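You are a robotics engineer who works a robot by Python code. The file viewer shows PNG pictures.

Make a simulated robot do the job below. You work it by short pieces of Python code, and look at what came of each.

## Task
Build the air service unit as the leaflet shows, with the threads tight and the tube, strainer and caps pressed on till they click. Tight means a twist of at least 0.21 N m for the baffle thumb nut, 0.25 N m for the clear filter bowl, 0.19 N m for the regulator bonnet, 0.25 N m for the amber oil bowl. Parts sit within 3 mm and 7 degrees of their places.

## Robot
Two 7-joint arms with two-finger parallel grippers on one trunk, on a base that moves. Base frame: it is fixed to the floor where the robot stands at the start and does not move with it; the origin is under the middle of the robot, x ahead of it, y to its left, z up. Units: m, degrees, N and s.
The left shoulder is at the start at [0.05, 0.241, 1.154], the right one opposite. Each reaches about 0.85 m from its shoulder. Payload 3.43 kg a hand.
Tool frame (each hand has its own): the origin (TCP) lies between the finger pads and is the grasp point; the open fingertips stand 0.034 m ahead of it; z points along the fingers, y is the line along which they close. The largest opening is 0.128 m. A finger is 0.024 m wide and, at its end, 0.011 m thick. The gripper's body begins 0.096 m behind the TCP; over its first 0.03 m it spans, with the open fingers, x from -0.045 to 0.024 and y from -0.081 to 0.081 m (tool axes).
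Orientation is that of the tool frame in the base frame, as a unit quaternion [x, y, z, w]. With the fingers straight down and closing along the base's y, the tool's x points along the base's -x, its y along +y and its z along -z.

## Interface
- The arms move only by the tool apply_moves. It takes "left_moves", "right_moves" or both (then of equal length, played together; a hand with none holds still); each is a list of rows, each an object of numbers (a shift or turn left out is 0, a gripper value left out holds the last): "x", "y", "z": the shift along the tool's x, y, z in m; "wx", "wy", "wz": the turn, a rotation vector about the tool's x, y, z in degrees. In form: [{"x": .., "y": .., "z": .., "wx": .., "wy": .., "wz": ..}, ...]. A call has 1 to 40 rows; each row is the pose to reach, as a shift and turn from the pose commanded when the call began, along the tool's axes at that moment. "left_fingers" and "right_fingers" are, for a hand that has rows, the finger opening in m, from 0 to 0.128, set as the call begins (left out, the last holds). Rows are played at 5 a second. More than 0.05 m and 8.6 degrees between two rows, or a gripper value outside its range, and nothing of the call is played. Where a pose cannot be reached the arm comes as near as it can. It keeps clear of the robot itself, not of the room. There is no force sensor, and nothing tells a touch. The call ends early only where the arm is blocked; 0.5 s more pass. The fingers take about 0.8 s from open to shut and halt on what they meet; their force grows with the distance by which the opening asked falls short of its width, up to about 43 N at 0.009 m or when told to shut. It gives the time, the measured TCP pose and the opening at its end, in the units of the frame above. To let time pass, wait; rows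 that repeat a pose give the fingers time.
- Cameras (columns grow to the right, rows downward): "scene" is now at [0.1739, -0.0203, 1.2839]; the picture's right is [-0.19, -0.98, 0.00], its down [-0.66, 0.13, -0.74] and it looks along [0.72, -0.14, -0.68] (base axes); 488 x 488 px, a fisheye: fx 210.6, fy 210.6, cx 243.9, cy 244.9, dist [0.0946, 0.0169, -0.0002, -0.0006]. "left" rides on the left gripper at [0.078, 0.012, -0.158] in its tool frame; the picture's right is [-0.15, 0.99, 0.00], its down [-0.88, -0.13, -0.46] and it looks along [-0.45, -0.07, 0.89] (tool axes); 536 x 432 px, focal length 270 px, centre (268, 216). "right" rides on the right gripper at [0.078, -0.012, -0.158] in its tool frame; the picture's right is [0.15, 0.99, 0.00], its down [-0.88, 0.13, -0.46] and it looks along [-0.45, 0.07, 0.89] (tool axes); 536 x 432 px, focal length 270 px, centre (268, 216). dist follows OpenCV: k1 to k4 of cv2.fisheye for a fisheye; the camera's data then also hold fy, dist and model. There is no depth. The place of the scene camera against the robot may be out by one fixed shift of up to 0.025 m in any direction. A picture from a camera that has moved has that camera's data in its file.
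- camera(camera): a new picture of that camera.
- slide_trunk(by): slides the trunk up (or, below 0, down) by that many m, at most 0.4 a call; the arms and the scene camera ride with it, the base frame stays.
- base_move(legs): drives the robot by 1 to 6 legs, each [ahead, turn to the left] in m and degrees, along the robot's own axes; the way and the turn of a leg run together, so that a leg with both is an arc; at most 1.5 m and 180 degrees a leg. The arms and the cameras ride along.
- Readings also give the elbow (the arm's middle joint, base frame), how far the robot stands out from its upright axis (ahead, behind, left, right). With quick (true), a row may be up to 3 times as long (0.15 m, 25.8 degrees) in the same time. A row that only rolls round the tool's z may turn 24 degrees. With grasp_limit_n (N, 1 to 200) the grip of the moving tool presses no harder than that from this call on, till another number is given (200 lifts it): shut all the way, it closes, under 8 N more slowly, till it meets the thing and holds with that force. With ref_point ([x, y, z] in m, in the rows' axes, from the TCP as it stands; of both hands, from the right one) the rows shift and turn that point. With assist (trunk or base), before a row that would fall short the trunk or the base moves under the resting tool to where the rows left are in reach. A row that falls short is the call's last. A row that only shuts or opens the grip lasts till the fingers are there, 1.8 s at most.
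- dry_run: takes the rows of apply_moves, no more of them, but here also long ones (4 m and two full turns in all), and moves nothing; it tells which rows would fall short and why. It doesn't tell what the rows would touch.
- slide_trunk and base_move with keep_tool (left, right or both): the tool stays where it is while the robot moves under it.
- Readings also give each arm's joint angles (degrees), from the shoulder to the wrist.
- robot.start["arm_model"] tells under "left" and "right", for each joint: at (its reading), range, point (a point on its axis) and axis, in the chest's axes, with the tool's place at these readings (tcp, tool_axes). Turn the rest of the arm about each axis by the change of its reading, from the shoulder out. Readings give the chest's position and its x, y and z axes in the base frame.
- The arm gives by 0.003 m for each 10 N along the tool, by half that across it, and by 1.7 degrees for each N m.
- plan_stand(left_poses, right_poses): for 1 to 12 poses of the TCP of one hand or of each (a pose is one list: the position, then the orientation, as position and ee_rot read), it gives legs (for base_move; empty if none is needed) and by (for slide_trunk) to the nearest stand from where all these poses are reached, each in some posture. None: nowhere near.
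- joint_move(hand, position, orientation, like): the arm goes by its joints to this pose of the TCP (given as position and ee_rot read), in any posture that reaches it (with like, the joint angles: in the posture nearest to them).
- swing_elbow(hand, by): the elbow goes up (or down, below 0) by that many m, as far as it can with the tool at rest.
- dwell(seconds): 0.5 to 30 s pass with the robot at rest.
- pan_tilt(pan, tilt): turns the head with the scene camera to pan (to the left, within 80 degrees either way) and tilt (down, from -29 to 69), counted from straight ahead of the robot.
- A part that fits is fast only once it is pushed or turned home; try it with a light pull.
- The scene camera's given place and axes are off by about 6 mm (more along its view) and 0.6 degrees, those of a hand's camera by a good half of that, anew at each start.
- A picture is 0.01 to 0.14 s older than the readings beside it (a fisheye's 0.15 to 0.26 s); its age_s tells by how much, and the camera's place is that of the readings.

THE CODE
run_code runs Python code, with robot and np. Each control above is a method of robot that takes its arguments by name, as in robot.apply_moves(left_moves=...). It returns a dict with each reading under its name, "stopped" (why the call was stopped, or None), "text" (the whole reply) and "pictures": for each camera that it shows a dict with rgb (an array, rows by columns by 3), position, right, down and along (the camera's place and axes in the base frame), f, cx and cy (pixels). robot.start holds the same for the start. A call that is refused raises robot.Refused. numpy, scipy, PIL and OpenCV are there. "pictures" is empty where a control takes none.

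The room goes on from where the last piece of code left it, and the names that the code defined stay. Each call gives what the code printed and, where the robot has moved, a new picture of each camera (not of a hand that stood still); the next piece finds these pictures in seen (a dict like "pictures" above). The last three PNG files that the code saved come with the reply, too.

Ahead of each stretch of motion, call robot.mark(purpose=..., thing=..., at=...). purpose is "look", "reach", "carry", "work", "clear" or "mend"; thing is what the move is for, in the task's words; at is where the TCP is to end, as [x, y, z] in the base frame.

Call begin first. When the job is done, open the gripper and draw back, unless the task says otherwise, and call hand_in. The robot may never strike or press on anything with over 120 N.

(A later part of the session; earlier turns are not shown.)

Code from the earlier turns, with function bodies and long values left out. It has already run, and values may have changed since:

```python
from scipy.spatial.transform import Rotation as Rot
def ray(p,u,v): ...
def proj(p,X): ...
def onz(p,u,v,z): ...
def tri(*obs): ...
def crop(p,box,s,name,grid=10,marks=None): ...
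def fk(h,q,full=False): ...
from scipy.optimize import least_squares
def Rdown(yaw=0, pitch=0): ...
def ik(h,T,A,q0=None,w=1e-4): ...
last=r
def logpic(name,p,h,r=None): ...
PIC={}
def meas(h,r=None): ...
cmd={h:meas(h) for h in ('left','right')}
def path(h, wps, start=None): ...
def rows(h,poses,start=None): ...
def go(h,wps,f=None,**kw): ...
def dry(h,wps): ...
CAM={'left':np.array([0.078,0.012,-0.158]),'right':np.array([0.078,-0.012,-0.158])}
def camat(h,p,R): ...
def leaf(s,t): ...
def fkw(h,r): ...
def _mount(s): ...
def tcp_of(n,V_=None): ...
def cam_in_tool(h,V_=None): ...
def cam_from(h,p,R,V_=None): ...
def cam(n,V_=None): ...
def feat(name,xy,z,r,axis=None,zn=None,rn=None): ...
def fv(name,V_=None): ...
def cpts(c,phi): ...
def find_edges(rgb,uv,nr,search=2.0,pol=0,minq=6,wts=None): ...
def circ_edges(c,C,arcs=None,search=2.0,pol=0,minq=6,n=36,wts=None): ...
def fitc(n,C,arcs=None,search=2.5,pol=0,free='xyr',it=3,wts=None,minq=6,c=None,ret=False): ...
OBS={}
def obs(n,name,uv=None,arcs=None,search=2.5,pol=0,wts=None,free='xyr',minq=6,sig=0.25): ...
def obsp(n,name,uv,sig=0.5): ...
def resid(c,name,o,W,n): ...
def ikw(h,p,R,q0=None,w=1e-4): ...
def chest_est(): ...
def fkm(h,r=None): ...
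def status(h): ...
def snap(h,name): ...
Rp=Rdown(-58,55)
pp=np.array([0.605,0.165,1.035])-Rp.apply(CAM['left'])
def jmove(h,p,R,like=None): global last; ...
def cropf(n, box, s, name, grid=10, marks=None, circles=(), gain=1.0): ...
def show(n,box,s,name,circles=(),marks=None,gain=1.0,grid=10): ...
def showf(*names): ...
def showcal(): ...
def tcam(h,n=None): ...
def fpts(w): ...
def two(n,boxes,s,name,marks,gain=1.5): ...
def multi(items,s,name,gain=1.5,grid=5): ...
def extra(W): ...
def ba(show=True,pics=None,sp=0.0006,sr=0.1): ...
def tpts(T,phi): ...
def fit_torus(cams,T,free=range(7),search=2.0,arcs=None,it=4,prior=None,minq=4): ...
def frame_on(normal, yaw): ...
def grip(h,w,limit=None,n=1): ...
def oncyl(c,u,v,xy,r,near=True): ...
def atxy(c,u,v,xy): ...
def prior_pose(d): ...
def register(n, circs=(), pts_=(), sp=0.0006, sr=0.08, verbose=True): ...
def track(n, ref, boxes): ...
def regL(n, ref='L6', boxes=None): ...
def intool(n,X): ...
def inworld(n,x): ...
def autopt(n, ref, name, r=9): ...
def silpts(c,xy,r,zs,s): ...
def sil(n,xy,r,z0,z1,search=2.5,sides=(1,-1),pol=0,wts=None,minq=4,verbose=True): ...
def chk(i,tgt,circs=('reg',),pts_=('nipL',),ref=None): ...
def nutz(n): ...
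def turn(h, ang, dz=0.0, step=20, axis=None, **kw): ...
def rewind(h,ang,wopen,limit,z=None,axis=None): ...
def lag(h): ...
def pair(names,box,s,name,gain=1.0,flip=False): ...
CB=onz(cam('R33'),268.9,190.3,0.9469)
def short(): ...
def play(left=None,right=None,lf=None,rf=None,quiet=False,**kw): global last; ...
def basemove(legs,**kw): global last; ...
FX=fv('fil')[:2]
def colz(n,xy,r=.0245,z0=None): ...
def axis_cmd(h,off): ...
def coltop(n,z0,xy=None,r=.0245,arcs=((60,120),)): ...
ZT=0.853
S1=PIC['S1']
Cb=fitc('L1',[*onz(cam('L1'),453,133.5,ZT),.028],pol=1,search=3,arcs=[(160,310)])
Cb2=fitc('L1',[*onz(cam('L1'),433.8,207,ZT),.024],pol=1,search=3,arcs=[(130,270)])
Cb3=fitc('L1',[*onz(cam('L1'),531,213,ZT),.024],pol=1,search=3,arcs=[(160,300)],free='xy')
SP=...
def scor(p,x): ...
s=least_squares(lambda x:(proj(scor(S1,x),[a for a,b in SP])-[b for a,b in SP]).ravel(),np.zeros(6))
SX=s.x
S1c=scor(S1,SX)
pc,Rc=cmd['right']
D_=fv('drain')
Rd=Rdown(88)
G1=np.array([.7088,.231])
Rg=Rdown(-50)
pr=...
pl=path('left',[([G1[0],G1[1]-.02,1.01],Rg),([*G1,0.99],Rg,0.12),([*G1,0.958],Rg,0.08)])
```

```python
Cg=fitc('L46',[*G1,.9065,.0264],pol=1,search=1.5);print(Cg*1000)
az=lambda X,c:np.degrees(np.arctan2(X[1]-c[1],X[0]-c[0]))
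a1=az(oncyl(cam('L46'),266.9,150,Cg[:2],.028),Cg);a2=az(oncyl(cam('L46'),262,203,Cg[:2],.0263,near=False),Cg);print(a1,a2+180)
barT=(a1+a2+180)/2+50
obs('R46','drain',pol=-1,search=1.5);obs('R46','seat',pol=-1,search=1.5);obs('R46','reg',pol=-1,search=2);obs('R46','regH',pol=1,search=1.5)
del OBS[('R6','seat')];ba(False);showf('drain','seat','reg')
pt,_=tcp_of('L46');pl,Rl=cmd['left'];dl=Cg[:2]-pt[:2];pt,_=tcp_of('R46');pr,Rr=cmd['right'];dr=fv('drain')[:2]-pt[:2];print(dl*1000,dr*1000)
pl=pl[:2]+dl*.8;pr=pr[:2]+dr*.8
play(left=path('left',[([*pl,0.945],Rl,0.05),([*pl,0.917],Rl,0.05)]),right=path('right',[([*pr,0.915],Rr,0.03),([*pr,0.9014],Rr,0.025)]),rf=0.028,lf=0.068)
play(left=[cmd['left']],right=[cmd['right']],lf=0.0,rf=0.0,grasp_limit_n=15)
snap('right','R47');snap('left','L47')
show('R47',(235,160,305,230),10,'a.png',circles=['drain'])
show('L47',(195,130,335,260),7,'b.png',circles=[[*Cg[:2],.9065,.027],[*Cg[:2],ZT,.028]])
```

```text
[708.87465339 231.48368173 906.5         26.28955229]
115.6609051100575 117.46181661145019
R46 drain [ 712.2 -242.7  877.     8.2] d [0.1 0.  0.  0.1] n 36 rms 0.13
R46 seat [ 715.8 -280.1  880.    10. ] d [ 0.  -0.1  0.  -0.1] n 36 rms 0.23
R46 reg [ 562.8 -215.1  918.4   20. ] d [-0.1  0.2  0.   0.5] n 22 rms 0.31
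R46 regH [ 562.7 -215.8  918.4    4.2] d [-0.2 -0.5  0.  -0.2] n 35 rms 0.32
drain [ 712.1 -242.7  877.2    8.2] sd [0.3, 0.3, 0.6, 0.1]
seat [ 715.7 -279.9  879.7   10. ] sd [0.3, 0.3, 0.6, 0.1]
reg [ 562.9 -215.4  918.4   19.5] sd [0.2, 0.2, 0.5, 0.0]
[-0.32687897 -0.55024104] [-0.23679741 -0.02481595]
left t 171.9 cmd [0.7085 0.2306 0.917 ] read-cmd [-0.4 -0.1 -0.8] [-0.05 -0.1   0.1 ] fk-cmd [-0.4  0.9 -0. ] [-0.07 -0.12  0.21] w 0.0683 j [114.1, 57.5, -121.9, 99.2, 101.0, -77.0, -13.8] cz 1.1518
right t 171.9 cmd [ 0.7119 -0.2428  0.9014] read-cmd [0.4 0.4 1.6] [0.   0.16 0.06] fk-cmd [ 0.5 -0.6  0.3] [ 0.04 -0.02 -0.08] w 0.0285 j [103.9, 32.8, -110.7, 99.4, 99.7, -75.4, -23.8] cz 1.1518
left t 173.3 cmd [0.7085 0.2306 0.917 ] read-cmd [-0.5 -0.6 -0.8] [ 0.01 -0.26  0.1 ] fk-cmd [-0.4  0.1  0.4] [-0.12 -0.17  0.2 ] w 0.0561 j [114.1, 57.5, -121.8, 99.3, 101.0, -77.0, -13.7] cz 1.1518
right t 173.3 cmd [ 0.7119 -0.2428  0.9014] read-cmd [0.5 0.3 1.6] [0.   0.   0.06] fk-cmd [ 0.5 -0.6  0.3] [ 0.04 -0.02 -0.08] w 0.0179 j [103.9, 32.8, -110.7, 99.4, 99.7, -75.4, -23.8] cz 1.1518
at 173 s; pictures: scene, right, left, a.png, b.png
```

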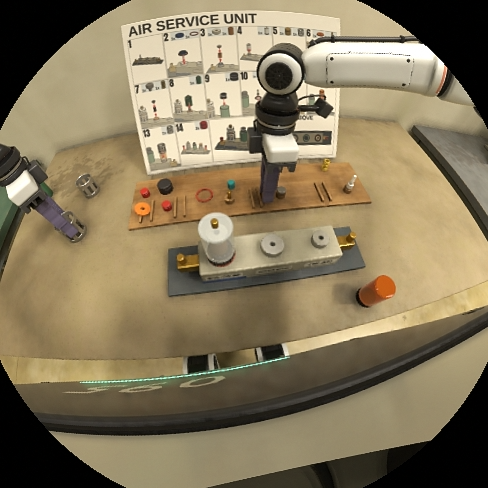

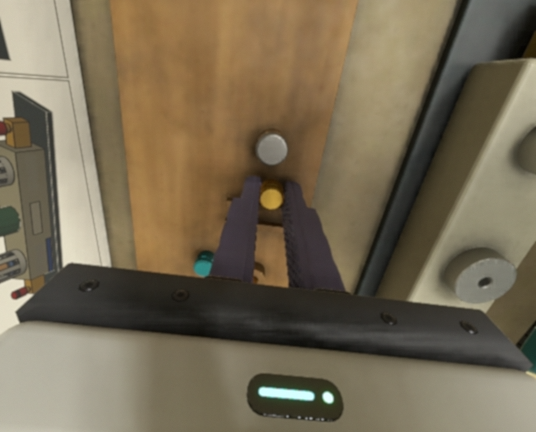

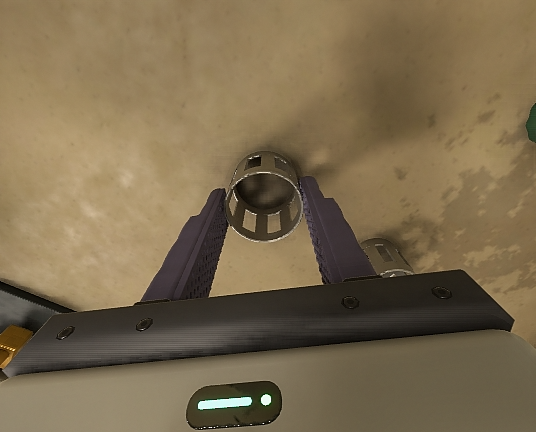

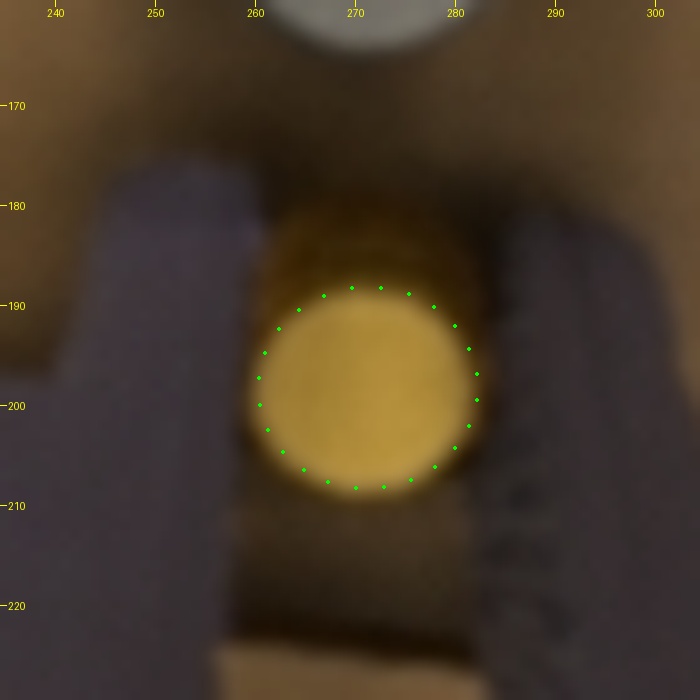

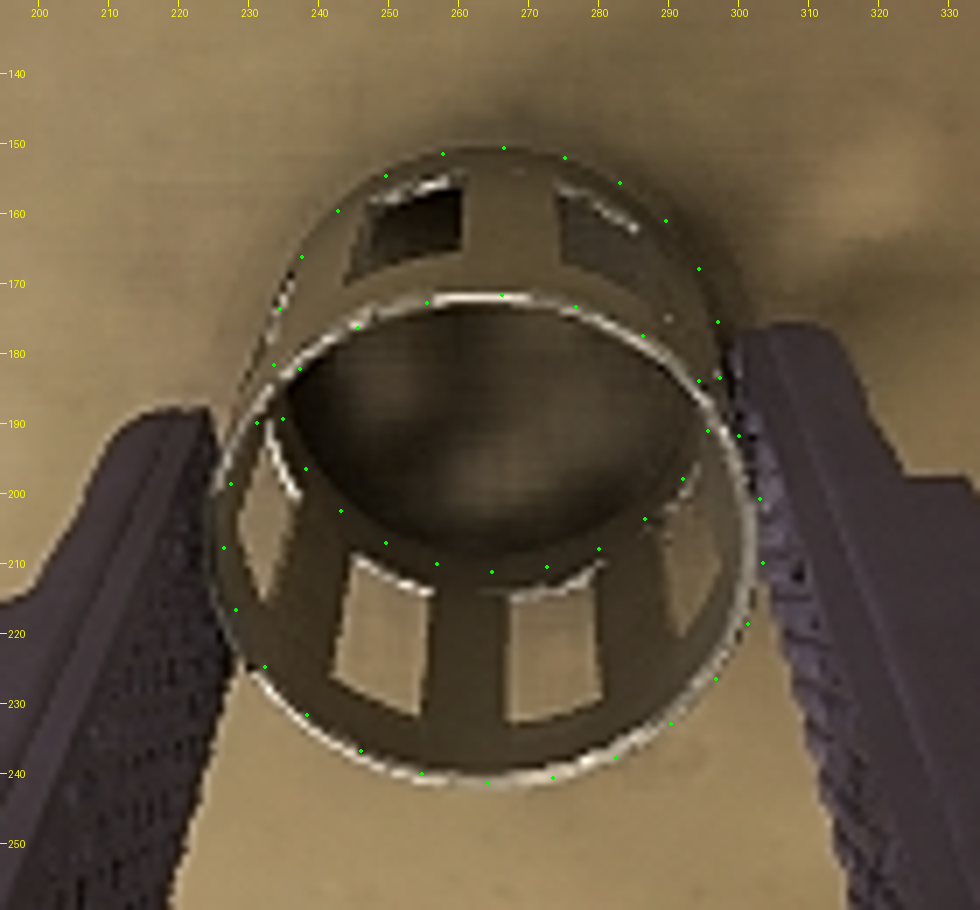

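```python
pl,Rl=cmd['left'];pr,Rr=cmd['right'];Rg=Rdown(-33)
robot.mark(purpose='carry',thing='large bowl guard',at=[*FX.round(3),0.971])
wl=[([*pl[:2],0.945],Rl,0.08),([0.68,0.17,1.06],Rdown(-45),0.2),([FX[0]+.005,FX[1]+.03,1.095],Rg),([*FX,1.09],Rg,0.12),([*FX,1.062],Rg,0.06)]
dry('left',wl)
play(left=path('left',wl),right=path('right',[([*pr[:2],0.93],Rr,0.06),([0.712,-0.265,1.0],Rr,0.12)]))
snap('left','L48');snap('right','R48')
pt,Rt=tcp_of('L48')
show('L48',(195,120,335,260),7,'b.png',circles=[[*FX,pt[2]-.0105,.027],[*FX,pt[2]-.064,.028],[*FX,1.004,.0045]])
```

```text
every row is in reach
left t 177.1 cmd [ 0.5654 -0.1257  1.062 ] read-cmd [ 0.1 -0.5 -0.1] [-0.11  0.03  0.01] fk-cmd [-0.1 -0.6  0.6] [-0.13 -0.03  0.12] w 0.0561 j [131.9, 9.1, -102.9, 105.1, 129.6, -76.4, 52.5] cz 1.1528
right t 177.1 cmd [ 0.712 -0.265  1.   ] read-cmd [ 0.1 -1.7 -0.1] [0.   0.   0.06] fk-cmd [ 0.5 -1.1 -0.1] [ 0.04 -0.09  0.07] w 0.0179 j [113.1, 36.8, -105.5, 98.7, 107.9, -86.1, -28.4] cz 1.1528
at 177 s; pictures: scene, right, left, b.png
```

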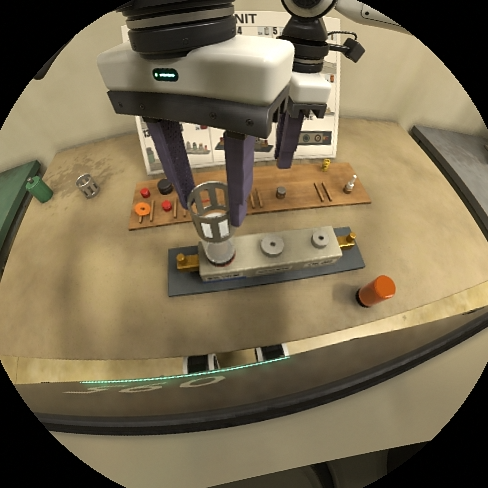

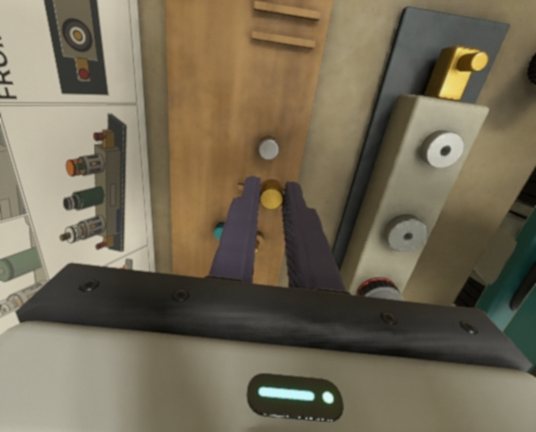

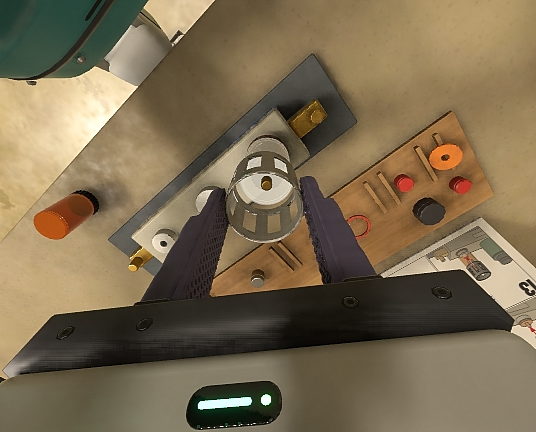

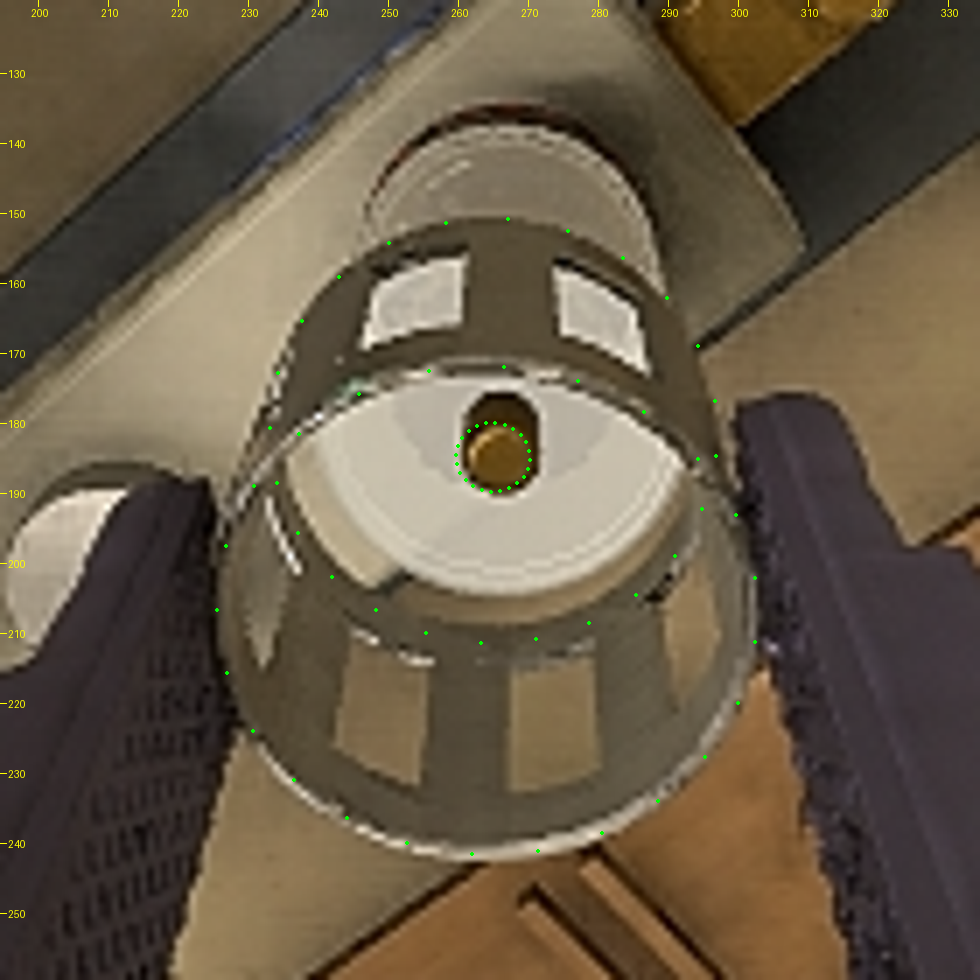

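```python
pl,Rl=cmd['left'];p1=pl+Rl.apply([-.0003,.0007,0])
go('left',[(p1-[0,0,.003],Rl,0.01),([*p1[:2],1.045],Rl,0.03),([*p1[:2],0.995],Rl,0.06),([*p1[:2],0.9712],Rl,0.03)])
snap('left','L49');snap('right','R49');pt,Rt=tcp_of('L49')
show('L49',(195,120,335,260),7,'b.png',circles=[[*FX,pt[2]-.0105,.027],[*FX,.9062,.028],[*FX,1.004,.0045]])
```

```text
left t 180.3 cmd [ 0.566  -0.1253  0.9712] read-cmd [ 0.  -0.   1.1] [-0.11  0.03  0.01] fk-cmd [-0.2 -0.4  2.2] [-0.12 -0.03  0.15] w 0.0561 j [126.2, 5.7, -111.5, 110.7, 121.0, -64.2, 57.0] cz 1.1527
at 180 s; pictures: scene, left, b.png
```

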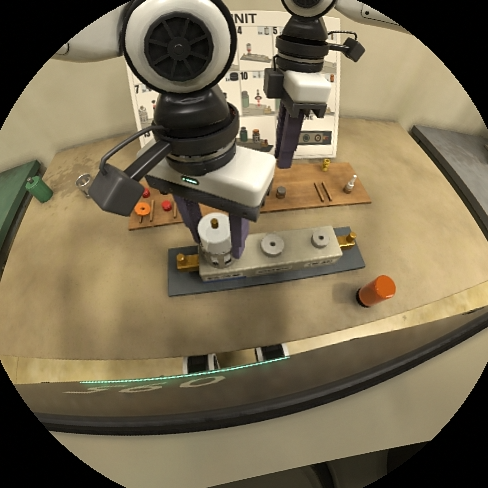

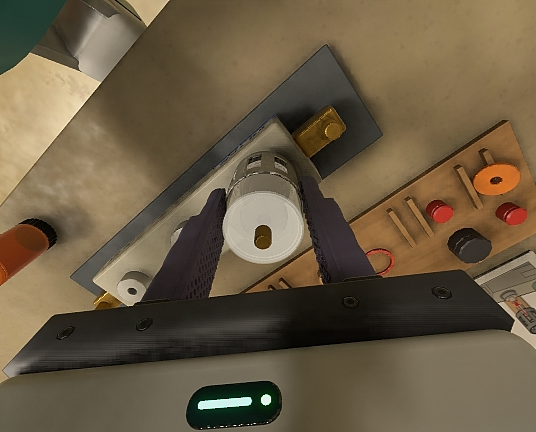

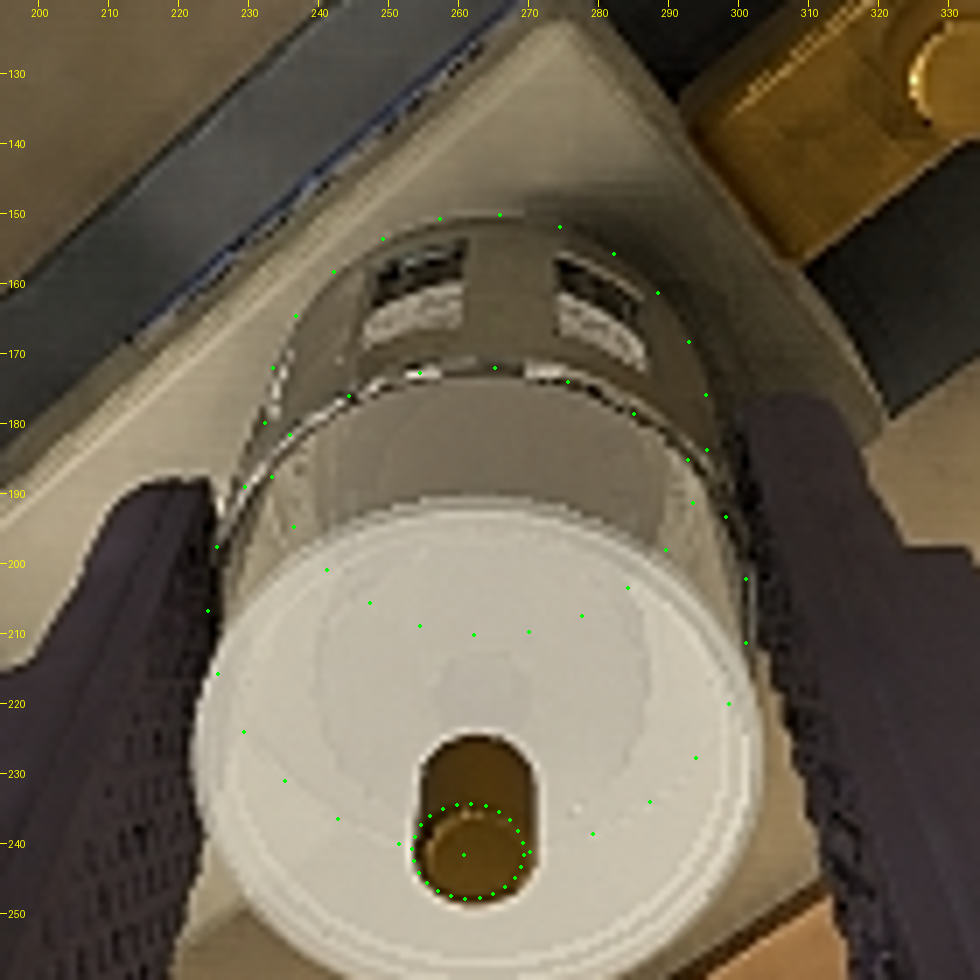

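```python
pl,Rl=cmd['left']
go('left',[(pl-[0,0,.0018],Rl,0.01)],quiet=True)
robot.mark(purpose='clear',thing='large bowl guard',at=pp.round(3).tolist())
grip('left',0.068,200)
pl,Rl=cmd['left'];pp2=pp+[0,0,0.02]
wl=[([*pl[:2],1.0],Rl,0.1),([*pl[:2],1.055],Rl,0.2),([0.62,-0.03,1.07],Rdown(-45,20)),(pp2,Rp)]
dry('left',wl);go('left',wl)
robot.mark(purpose='carry',thing='drain cap',at=[*FX.round(3),1.036])
pr,Rr=cmd['right']
wr=[([0.65,-0.205,1.075],Rr,0.2),([*FX,1.08],Rr,0.18),([*FX,1.053],Rr,0.05)]
play(right=path('right',wr),left=[cmd['left']],lf=0.026)
snap('right','R50');snap('left','L50')
show('R50',(225,150,315,235),9,'a.png',circles=[[*FX,1.004,.0046],[*FX,.992,.024]])
cropf('L50',(15,100,135,290),6,'b.png',circles=[[*FX,1.004,.0046],[*FX,.9062,.028],[*FX,.9597,.027]])
```

```text
left t 181.5 cmd [ 0.566  -0.1253  0.9694] read-cmd [ 0.6 -0.3  1.6] [0.   0.   0.01] fk-cmd [ 0.1 -0.8  2.8] [-0.18 -0.09  0.14] w 0.0679 j [126.1, 5.6, -111.6, 110.7, 120.8, -64.0, 57.1] cz 1.1526
every row is in reach
left t 184.4 cmd [0.6871 0.0109 1.0283] read-cmd [-0.8 -0.6  0.2] [ 0.16 -0.21 -0.31] fk-cmd [-0.4 -0.1  0.9] [ 0.14 -0.19 -0.15] w 0.0679 j [114.5, 68.7, -114.8, 130.0, 95.2, -28.1, 0.1] cz 1.1529
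left t 187.0 cmd [0.6871 0.0109 1.0283] read-cmd [-0.6 -0.9  0.4] [ 0.18 -0.28 -0.1 ] fk-cmd [-0.4 -0.7  1.2] [ 0.11 -0.25 -0.19] w 0.0262 j [114.5, 68.6, -114.8, 130.0, 95.1, -28.0, 0.2] cz 1.1532
right t 187.0 cmd [ 0.5654 -0.1257  1.053 ] read-cmd [ 0.4 -0.3  1.2] [0.   0.   0.06] fk-cmd [-0.4 -0.2  0.1] [ 0.03 -0.05 -0.1 ] w 0.0179 j [123.1, 18.7, -96.0, 112.7, 120.9, -83.1, 3.4] cz 1.1532
at 187 s; pictures: scene, right, left, a.png, b.png
```

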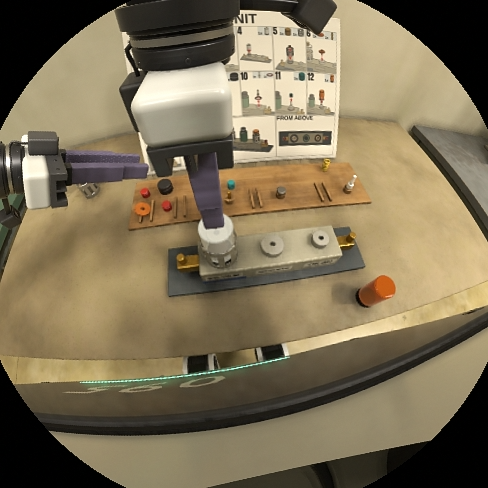

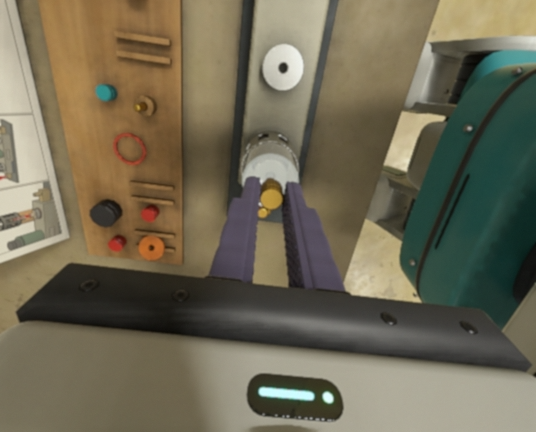

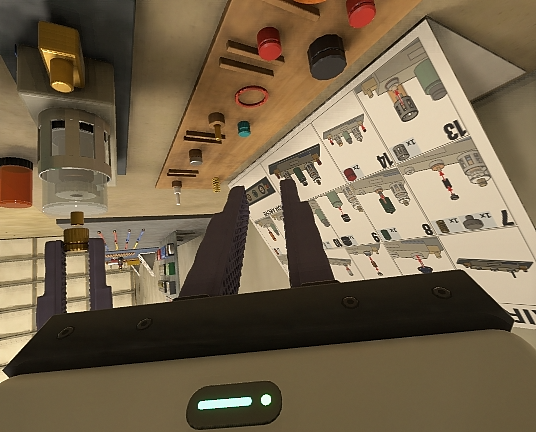

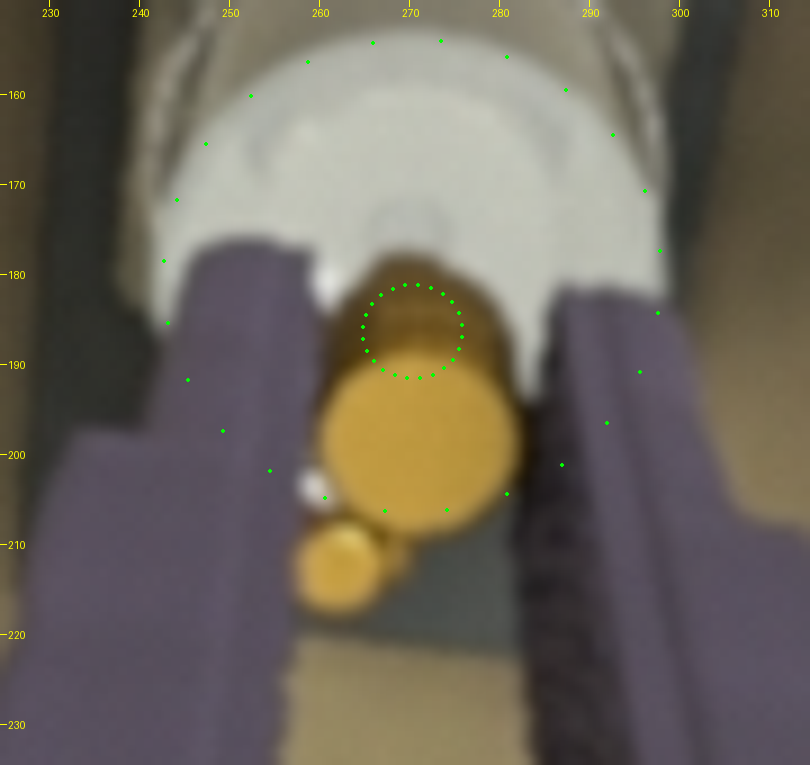

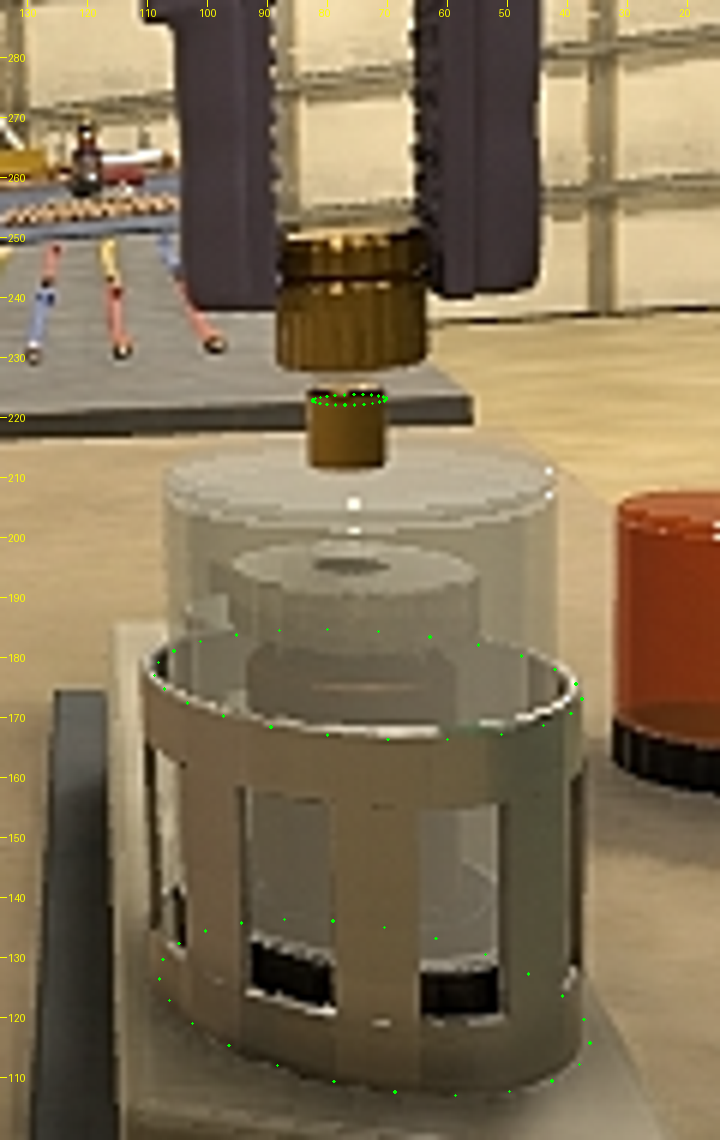

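```python
register('L50',[],[(k,uv) for k,uv in [autopt('L50','L33',k,7) for k in ('nipL','cap1','strain','cap2')]])
register('R50',['reg',('strain',dict(pol=0,wts=(1,-1,-1)))],[('nipL',(262.1,212.4))]);pt,Rt=tcp_of('R50');print(pt*1000)
sil('L50',FX,.0046,.996,1.002);sil('L50',FX,.009,1.011,1.017)
zc=atxy(cam('L50'),76,250.6,FX)[2];zb=oncyl(cam('L50'),76,227.7,FX,.009)[2];print('cap top',zc,'bottom',zb,'drain top',atxy(cam('L50'),76.5,224.3,FX)[2],'base',oncyl(cam('L50'),76.5,211.6,FX,.0046)[2])
C=fitc('R50',[*FX,pt[2]-.0245,.0082],pol=-1,search=2);print(C*1000,intool('R50',C[:3])*1000)
Ct=fitc('R50',[*FX,.9915,.024],pol=-1,search=2,arcs=[(190,350)],free='xy');print(Ct*1000)
```

```text
L50 reg [-0.47  0.1   0.14] [ 0.05 -0.04 -0.04] [('nipL', 2, 0.17), ('cap1', 2, 1.3), ('strain', 2, 0.24), ('cap2', 2, 0.25)]
R50 reg [-0.27 -0.02  0.27] [ 0.01 -0.    0.02] [('reg', 36, 0.15), ('strain', 36, 0.17), ('nipL', 2, 0.12)]
[ 564.84020769 -126.02541225 1053.59774499]
L50 sil [ 565.32 -125.72] r 4.87 across [ 0.99 -0.13]
L50 sil [ 564.58 -125.62] r 9.36 across [ 0.99 -0.13]
cap top 1.0291659923658703 bottom 1.0097830444968958 drain top 1.0052436951554709 base 0.9943649325101946
[ 564.64869098 -125.41861828 1029.09774499    7.99816474] [-0.59278836  0.23614384 24.49995338]
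[ 565.29987287 -126.29628339  991.5          24.        ]
at 187 s; pictures: none, as the robot has not moved
```

```python
held=intool('R50',[.5646,-.1254,zb])
pr,Rr=cmd['right'];p1=pr+[.0009,-.0003,-.002]
robot.mark(purpose='work',thing='drain cap',at=[*FX.round(3),1.037])
go('right',[(p1,Rr,0.004),(p1-[0,0,.007],Rr,0.012)],f=0.0,grasp_limit_n=40)
snap('right','R51');snap('left','L51');regL('L51','L50',[(35,20,90,95),(255,25,350,85),(0,155,35,212)])
sil('L51',FX,.0046,.995,.999);sil('L51',FX,.009,1.003,1.008)
pair(['L50','L51'],(45,200,110,265),10,'a.png',flip=True)
```

```text
right t 188.8 cmd [ 0.5663 -0.126   1.044 ] read-cmd [-1.   0.4  0.4] [0.   0.16 0.14] fk-cmd [0.2 0.1 0.7] [-0.05  0.14 -0.03] w 0.018 j [122.9, 18.5, -97.4, 113.0, 120.4, -81.8, 3.1] cz 1.1531
L51 shift [[0.37, -0.0, 1.0], [0.14, -0.07, 1.0], [0.09, -0.06, 1.0]]
L51 sil [ 565.36 -125.72] r 4.85 across [ 0.99 -0.13]
L51 sil [ 565.66 -125.76] r 9.52 across [ 0.99 -0.13]
at 189 s; pictures: scene, right, a.png
```

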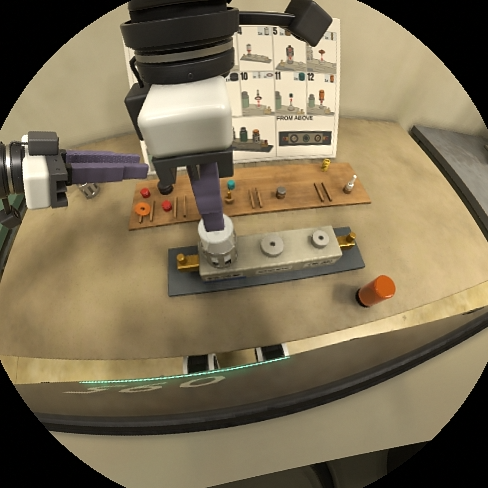

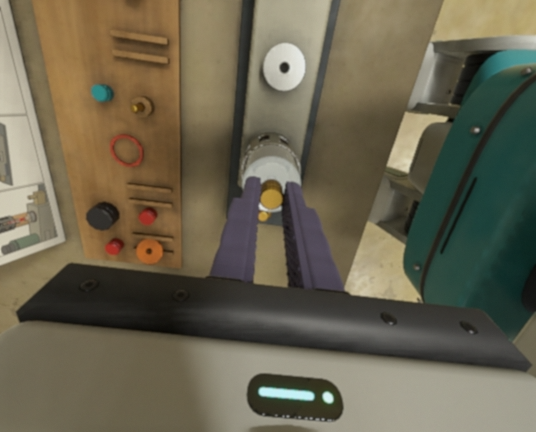

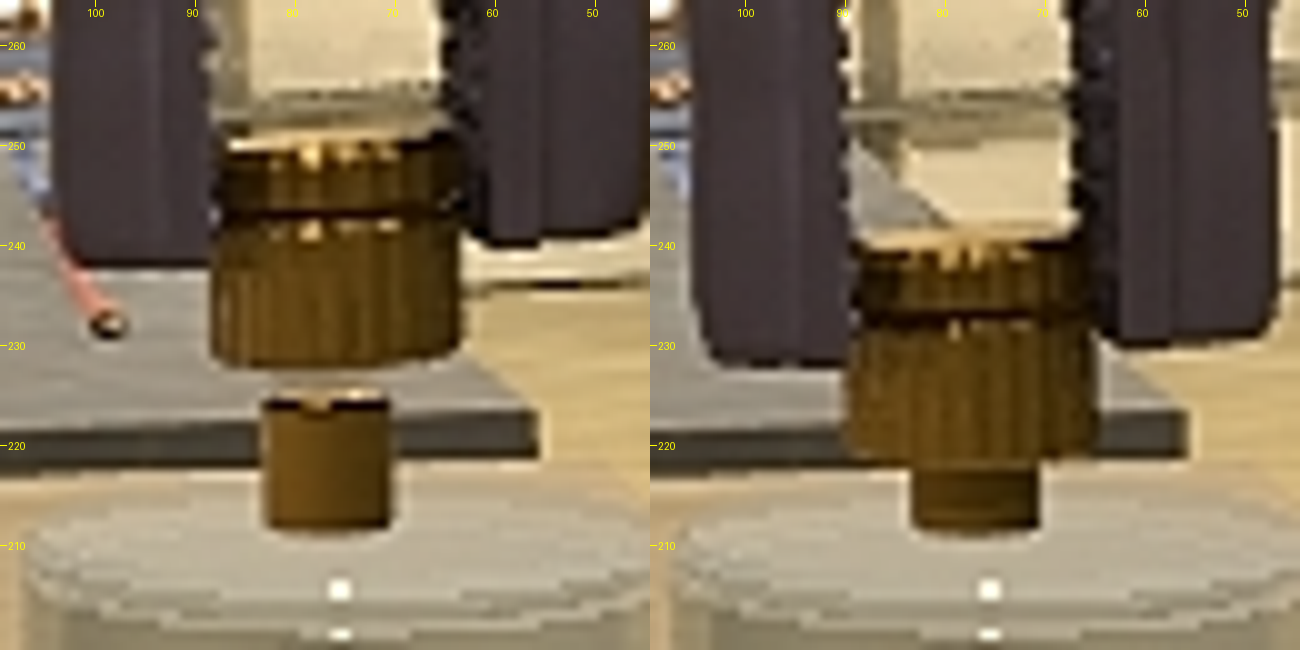

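```python
pr,Rr=cmd['right']
go('right',[(pr-[0,0,.0123],Rr,0.012)])
snap('right','R52');snap('left','L52')
pair(['L51','L52'],(45,200,110,265),10,'a.png',flip=True)
```

```text
right t 190.4 cmd [ 0.5663 -0.126   1.0317] read-cmd [-1.   0.9  5.7] [0.   0.   0.06] fk-cmd [-0.   0.4  5.4] [-0.01  0.06 -0.09] w 0.018 j [122.2, 18.4, -97.8, 113.6, 119.4, -81.1, 3.7] cz 1.1522
at 190 s; pictures: scene, right, a.png
```

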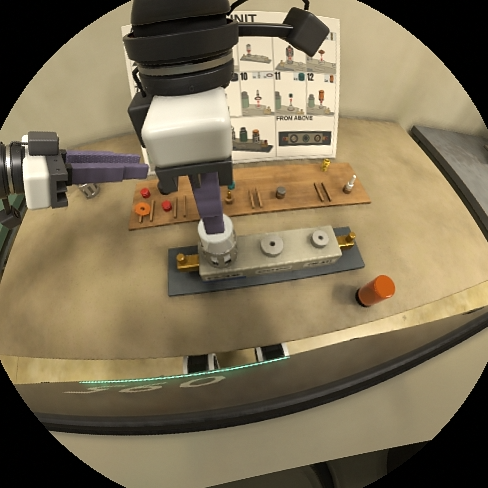

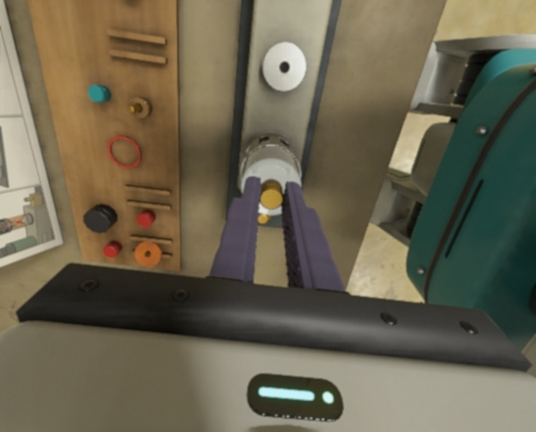

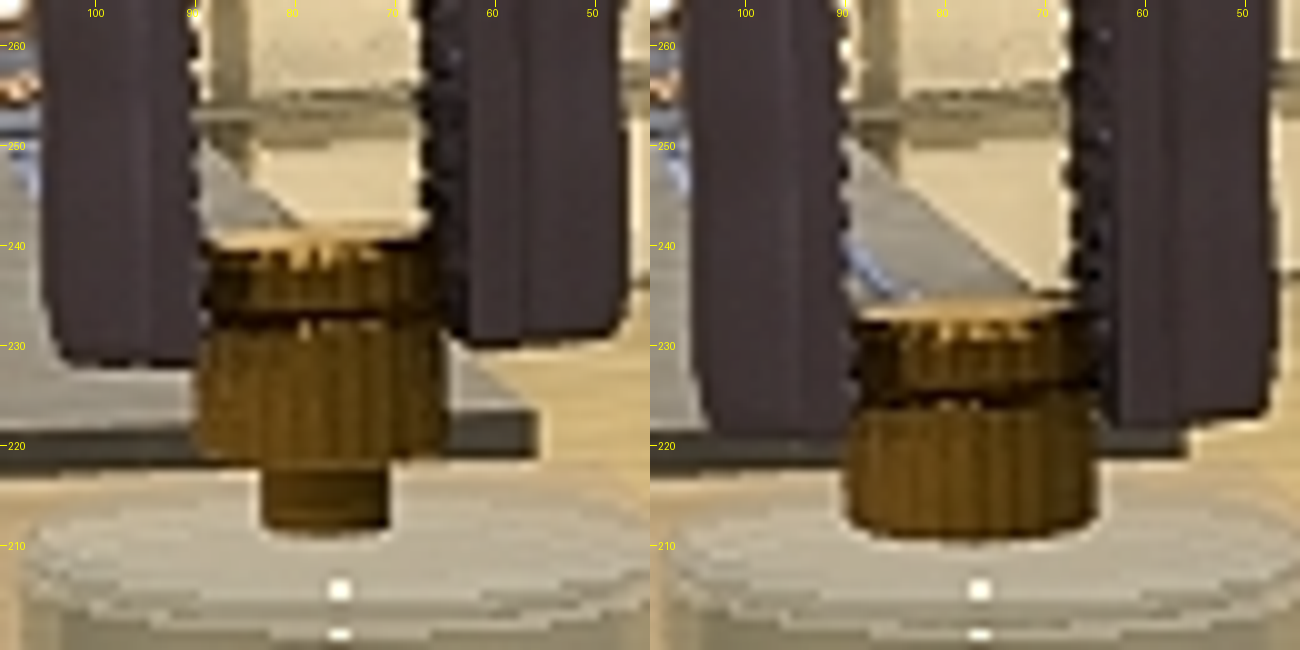

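```python
pr,Rr=cmd['right']
go('right',[(np.array([*pr[:2],1.0386]),Rr,0.012)])
snap('right','R53');snap('left','L53')
print(track('L53','L52',[(68,212,86,232),(35,20,90,95)]))
pair(['L52','L53'],(45,200,110,265),10,'a.png',flip=True)
```

```text
right t 191.6 cmd [ 0.5663 -0.126   1.0386] read-cmd [-1.   0.9 -1.2] [0.08 0.08 0.06] fk-cmd [-0.6  0.2 -0.8] [0.16 0.02 0.02] w 0.018 j [122.2, 18.6, -97.6, 113.8, 119.4, -81.1, 3.7] cz 1.152
[[-0.41984558 -0.0098114   0.97249397]
 [-0.33692169  0.49895287  0.99475047]]
at 192 s; pictures: scene, a.png
```

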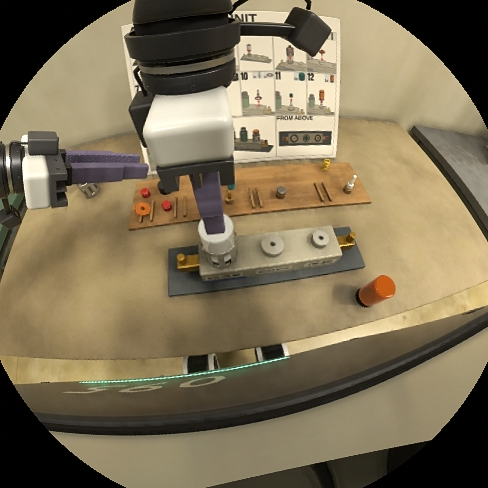

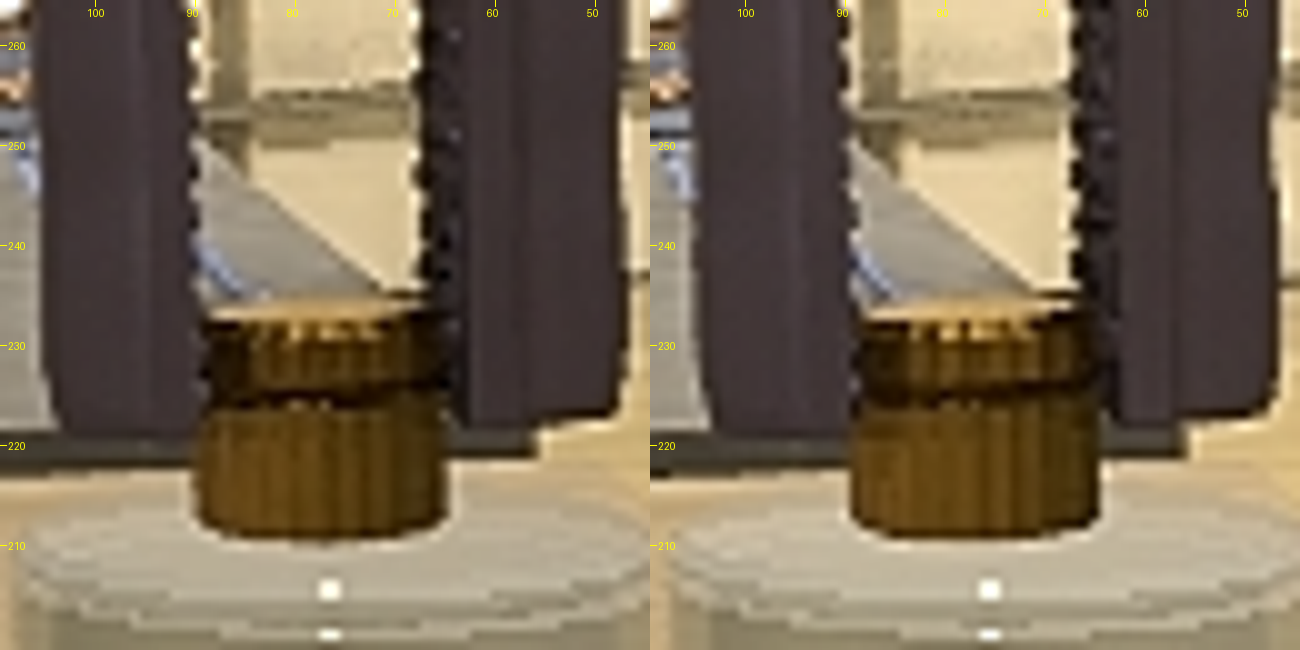

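```python
pr,Rr=cmd['right']
go('right',[(pr+[0,0,.0011],Rr,0.012)])
snap('right','R54');snap('left','L54')
print(track('L54','L52',[(68,212,86,232),(35,20,90,95),(0,155,35,212)]))
pair(['L52','L54'],(45,200,110,265),10,'a.png',flip=True)
```

```text
right t 191.9 cmd [ 0.5663 -0.126   1.0397] read-cmd [-0.9  0.9 -2.3] [0.08 0.08 0.06] fk-cmd [-1.1 -0.  -2.1] [0.11 0.03 0.1 ] w 0.018 j [122.2, 18.6, -97.6, 113.9, 119.4, -81.1, 3.7] cz 1.1521
[[-0.74989319  0.08293152  0.9649168 ]
 [-0.96751785  0.26655006  0.99624416]
 [-0.45372367 -0.08078003  0.98403616]]
at 192 s; pictures: scene, a.png
```

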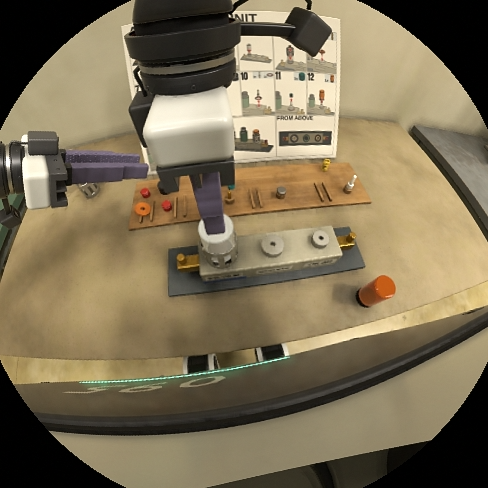

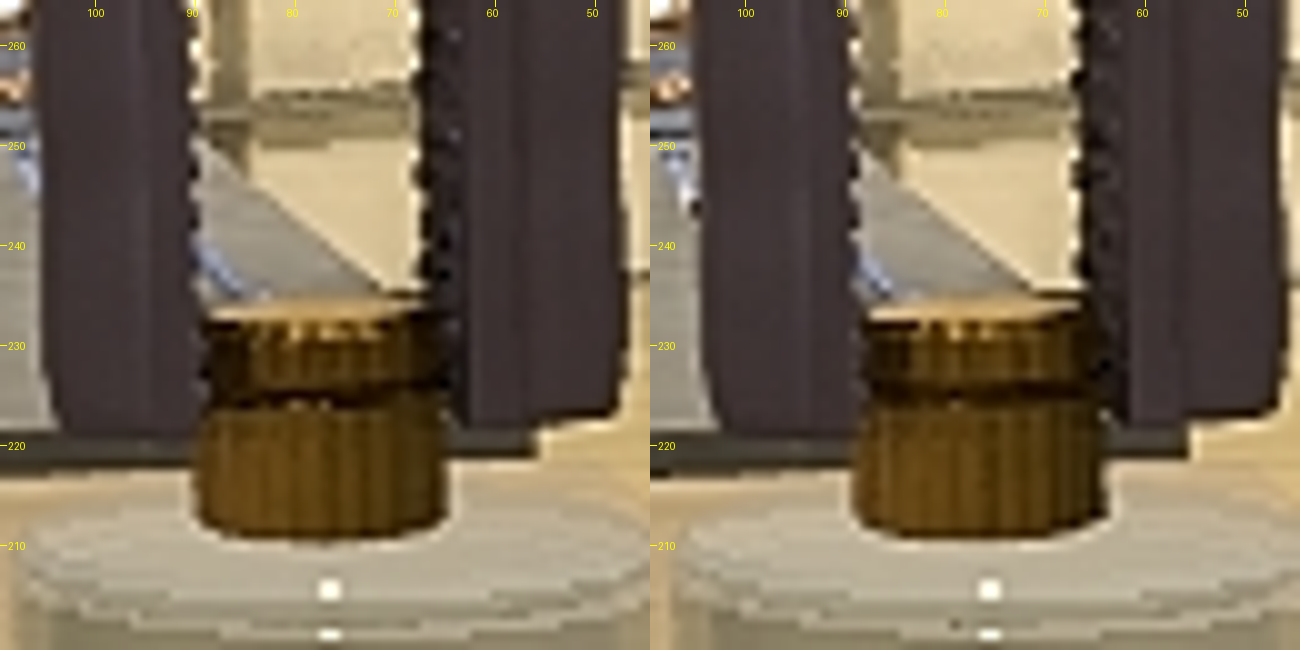

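```python
robot.mark(purpose='clear',thing='drain cap',at=[0.687,-0.35,1.01])
pr,Rr=cmd['right']
play(right=[(pr-[0,0,.002],Rr)],rf=0.03,grasp_limit_n=200,quiet=True);print(last['right_width'])
RpR=Rdown(60,55);ppR=np.array([0.60,-0.50,1.03])-RpR.apply(CAM['right']);print(ppR)
print(proj(cam_from('right',ppR,RpR),[[.563,-.215,.906],[.563,-.215,1.04],[.5604,-.3055,.91]]).round(0).tolist())
pr,Rr=cmd['right'];PN=fv('pin');Rpin=Rdown(-80)
wr=[([*pr[:2],1.075],Rr,0.12),([0.60,-0.25,1.08],Rdown(78,18)),(ppR,RpR)]
wl=[([PN[0],PN[1]+.03,0.99],Rpin),([*PN[:2],0.975],Rpin,0.12),([*PN[:2],0.94],Rpin,0.07)]
dry('right',wr);dry('left',wl)
robot.mark(purpose='reach',thing='valve pin',at=[*PN[:2].round(3),0.912])
play(right=path('right',wr),left=[cmd['left']]*5+path('left',wl),lf=0.02)
snap('right','R55');snap('left','L55')
show('L55',(220,145,310,230),9,'a.png',circles=['pin'])
cropf('R55',(400,110,530,260),7,'b.png',circles=['reg','oil'])
```

```text
0.0295
[ 0.67669019 -0.3431687   1.00326878]
[[447.0, 143.0], [443.0, 286.0], [474.0, 90.0]]
every row is in reach
every row is in reach
left t 196.7 cmd [ 0.7189 -0.16    0.94  ] read-cmd [-1.5  0.6  0.5] [-0.16 -0.01  0.23] fk-cmd [-1.   0.5  0.2] [-0.08 -0.04  0.17] w 0.0197 j [109.1, -3.1, -112.5, 72.3, 116.2, -74.8, -12.7] cz 1.1517
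right t 196.7 cmd [ 0.6767 -0.3432  1.0033] read-cmd [-0.7  0.5 -1.2] [-0.06 -0.12 -0.29] fk-cmd [-0.2  0.3 -1. ] [-0.08 -0.16 -0.23] w 0.0295 j [100.5, 91.4, -103.3, 124.0, 121.7, -40.8, -42.5] cz 1.1517
at 197 s; pictures: scene, right, left, a.png, b.png
```

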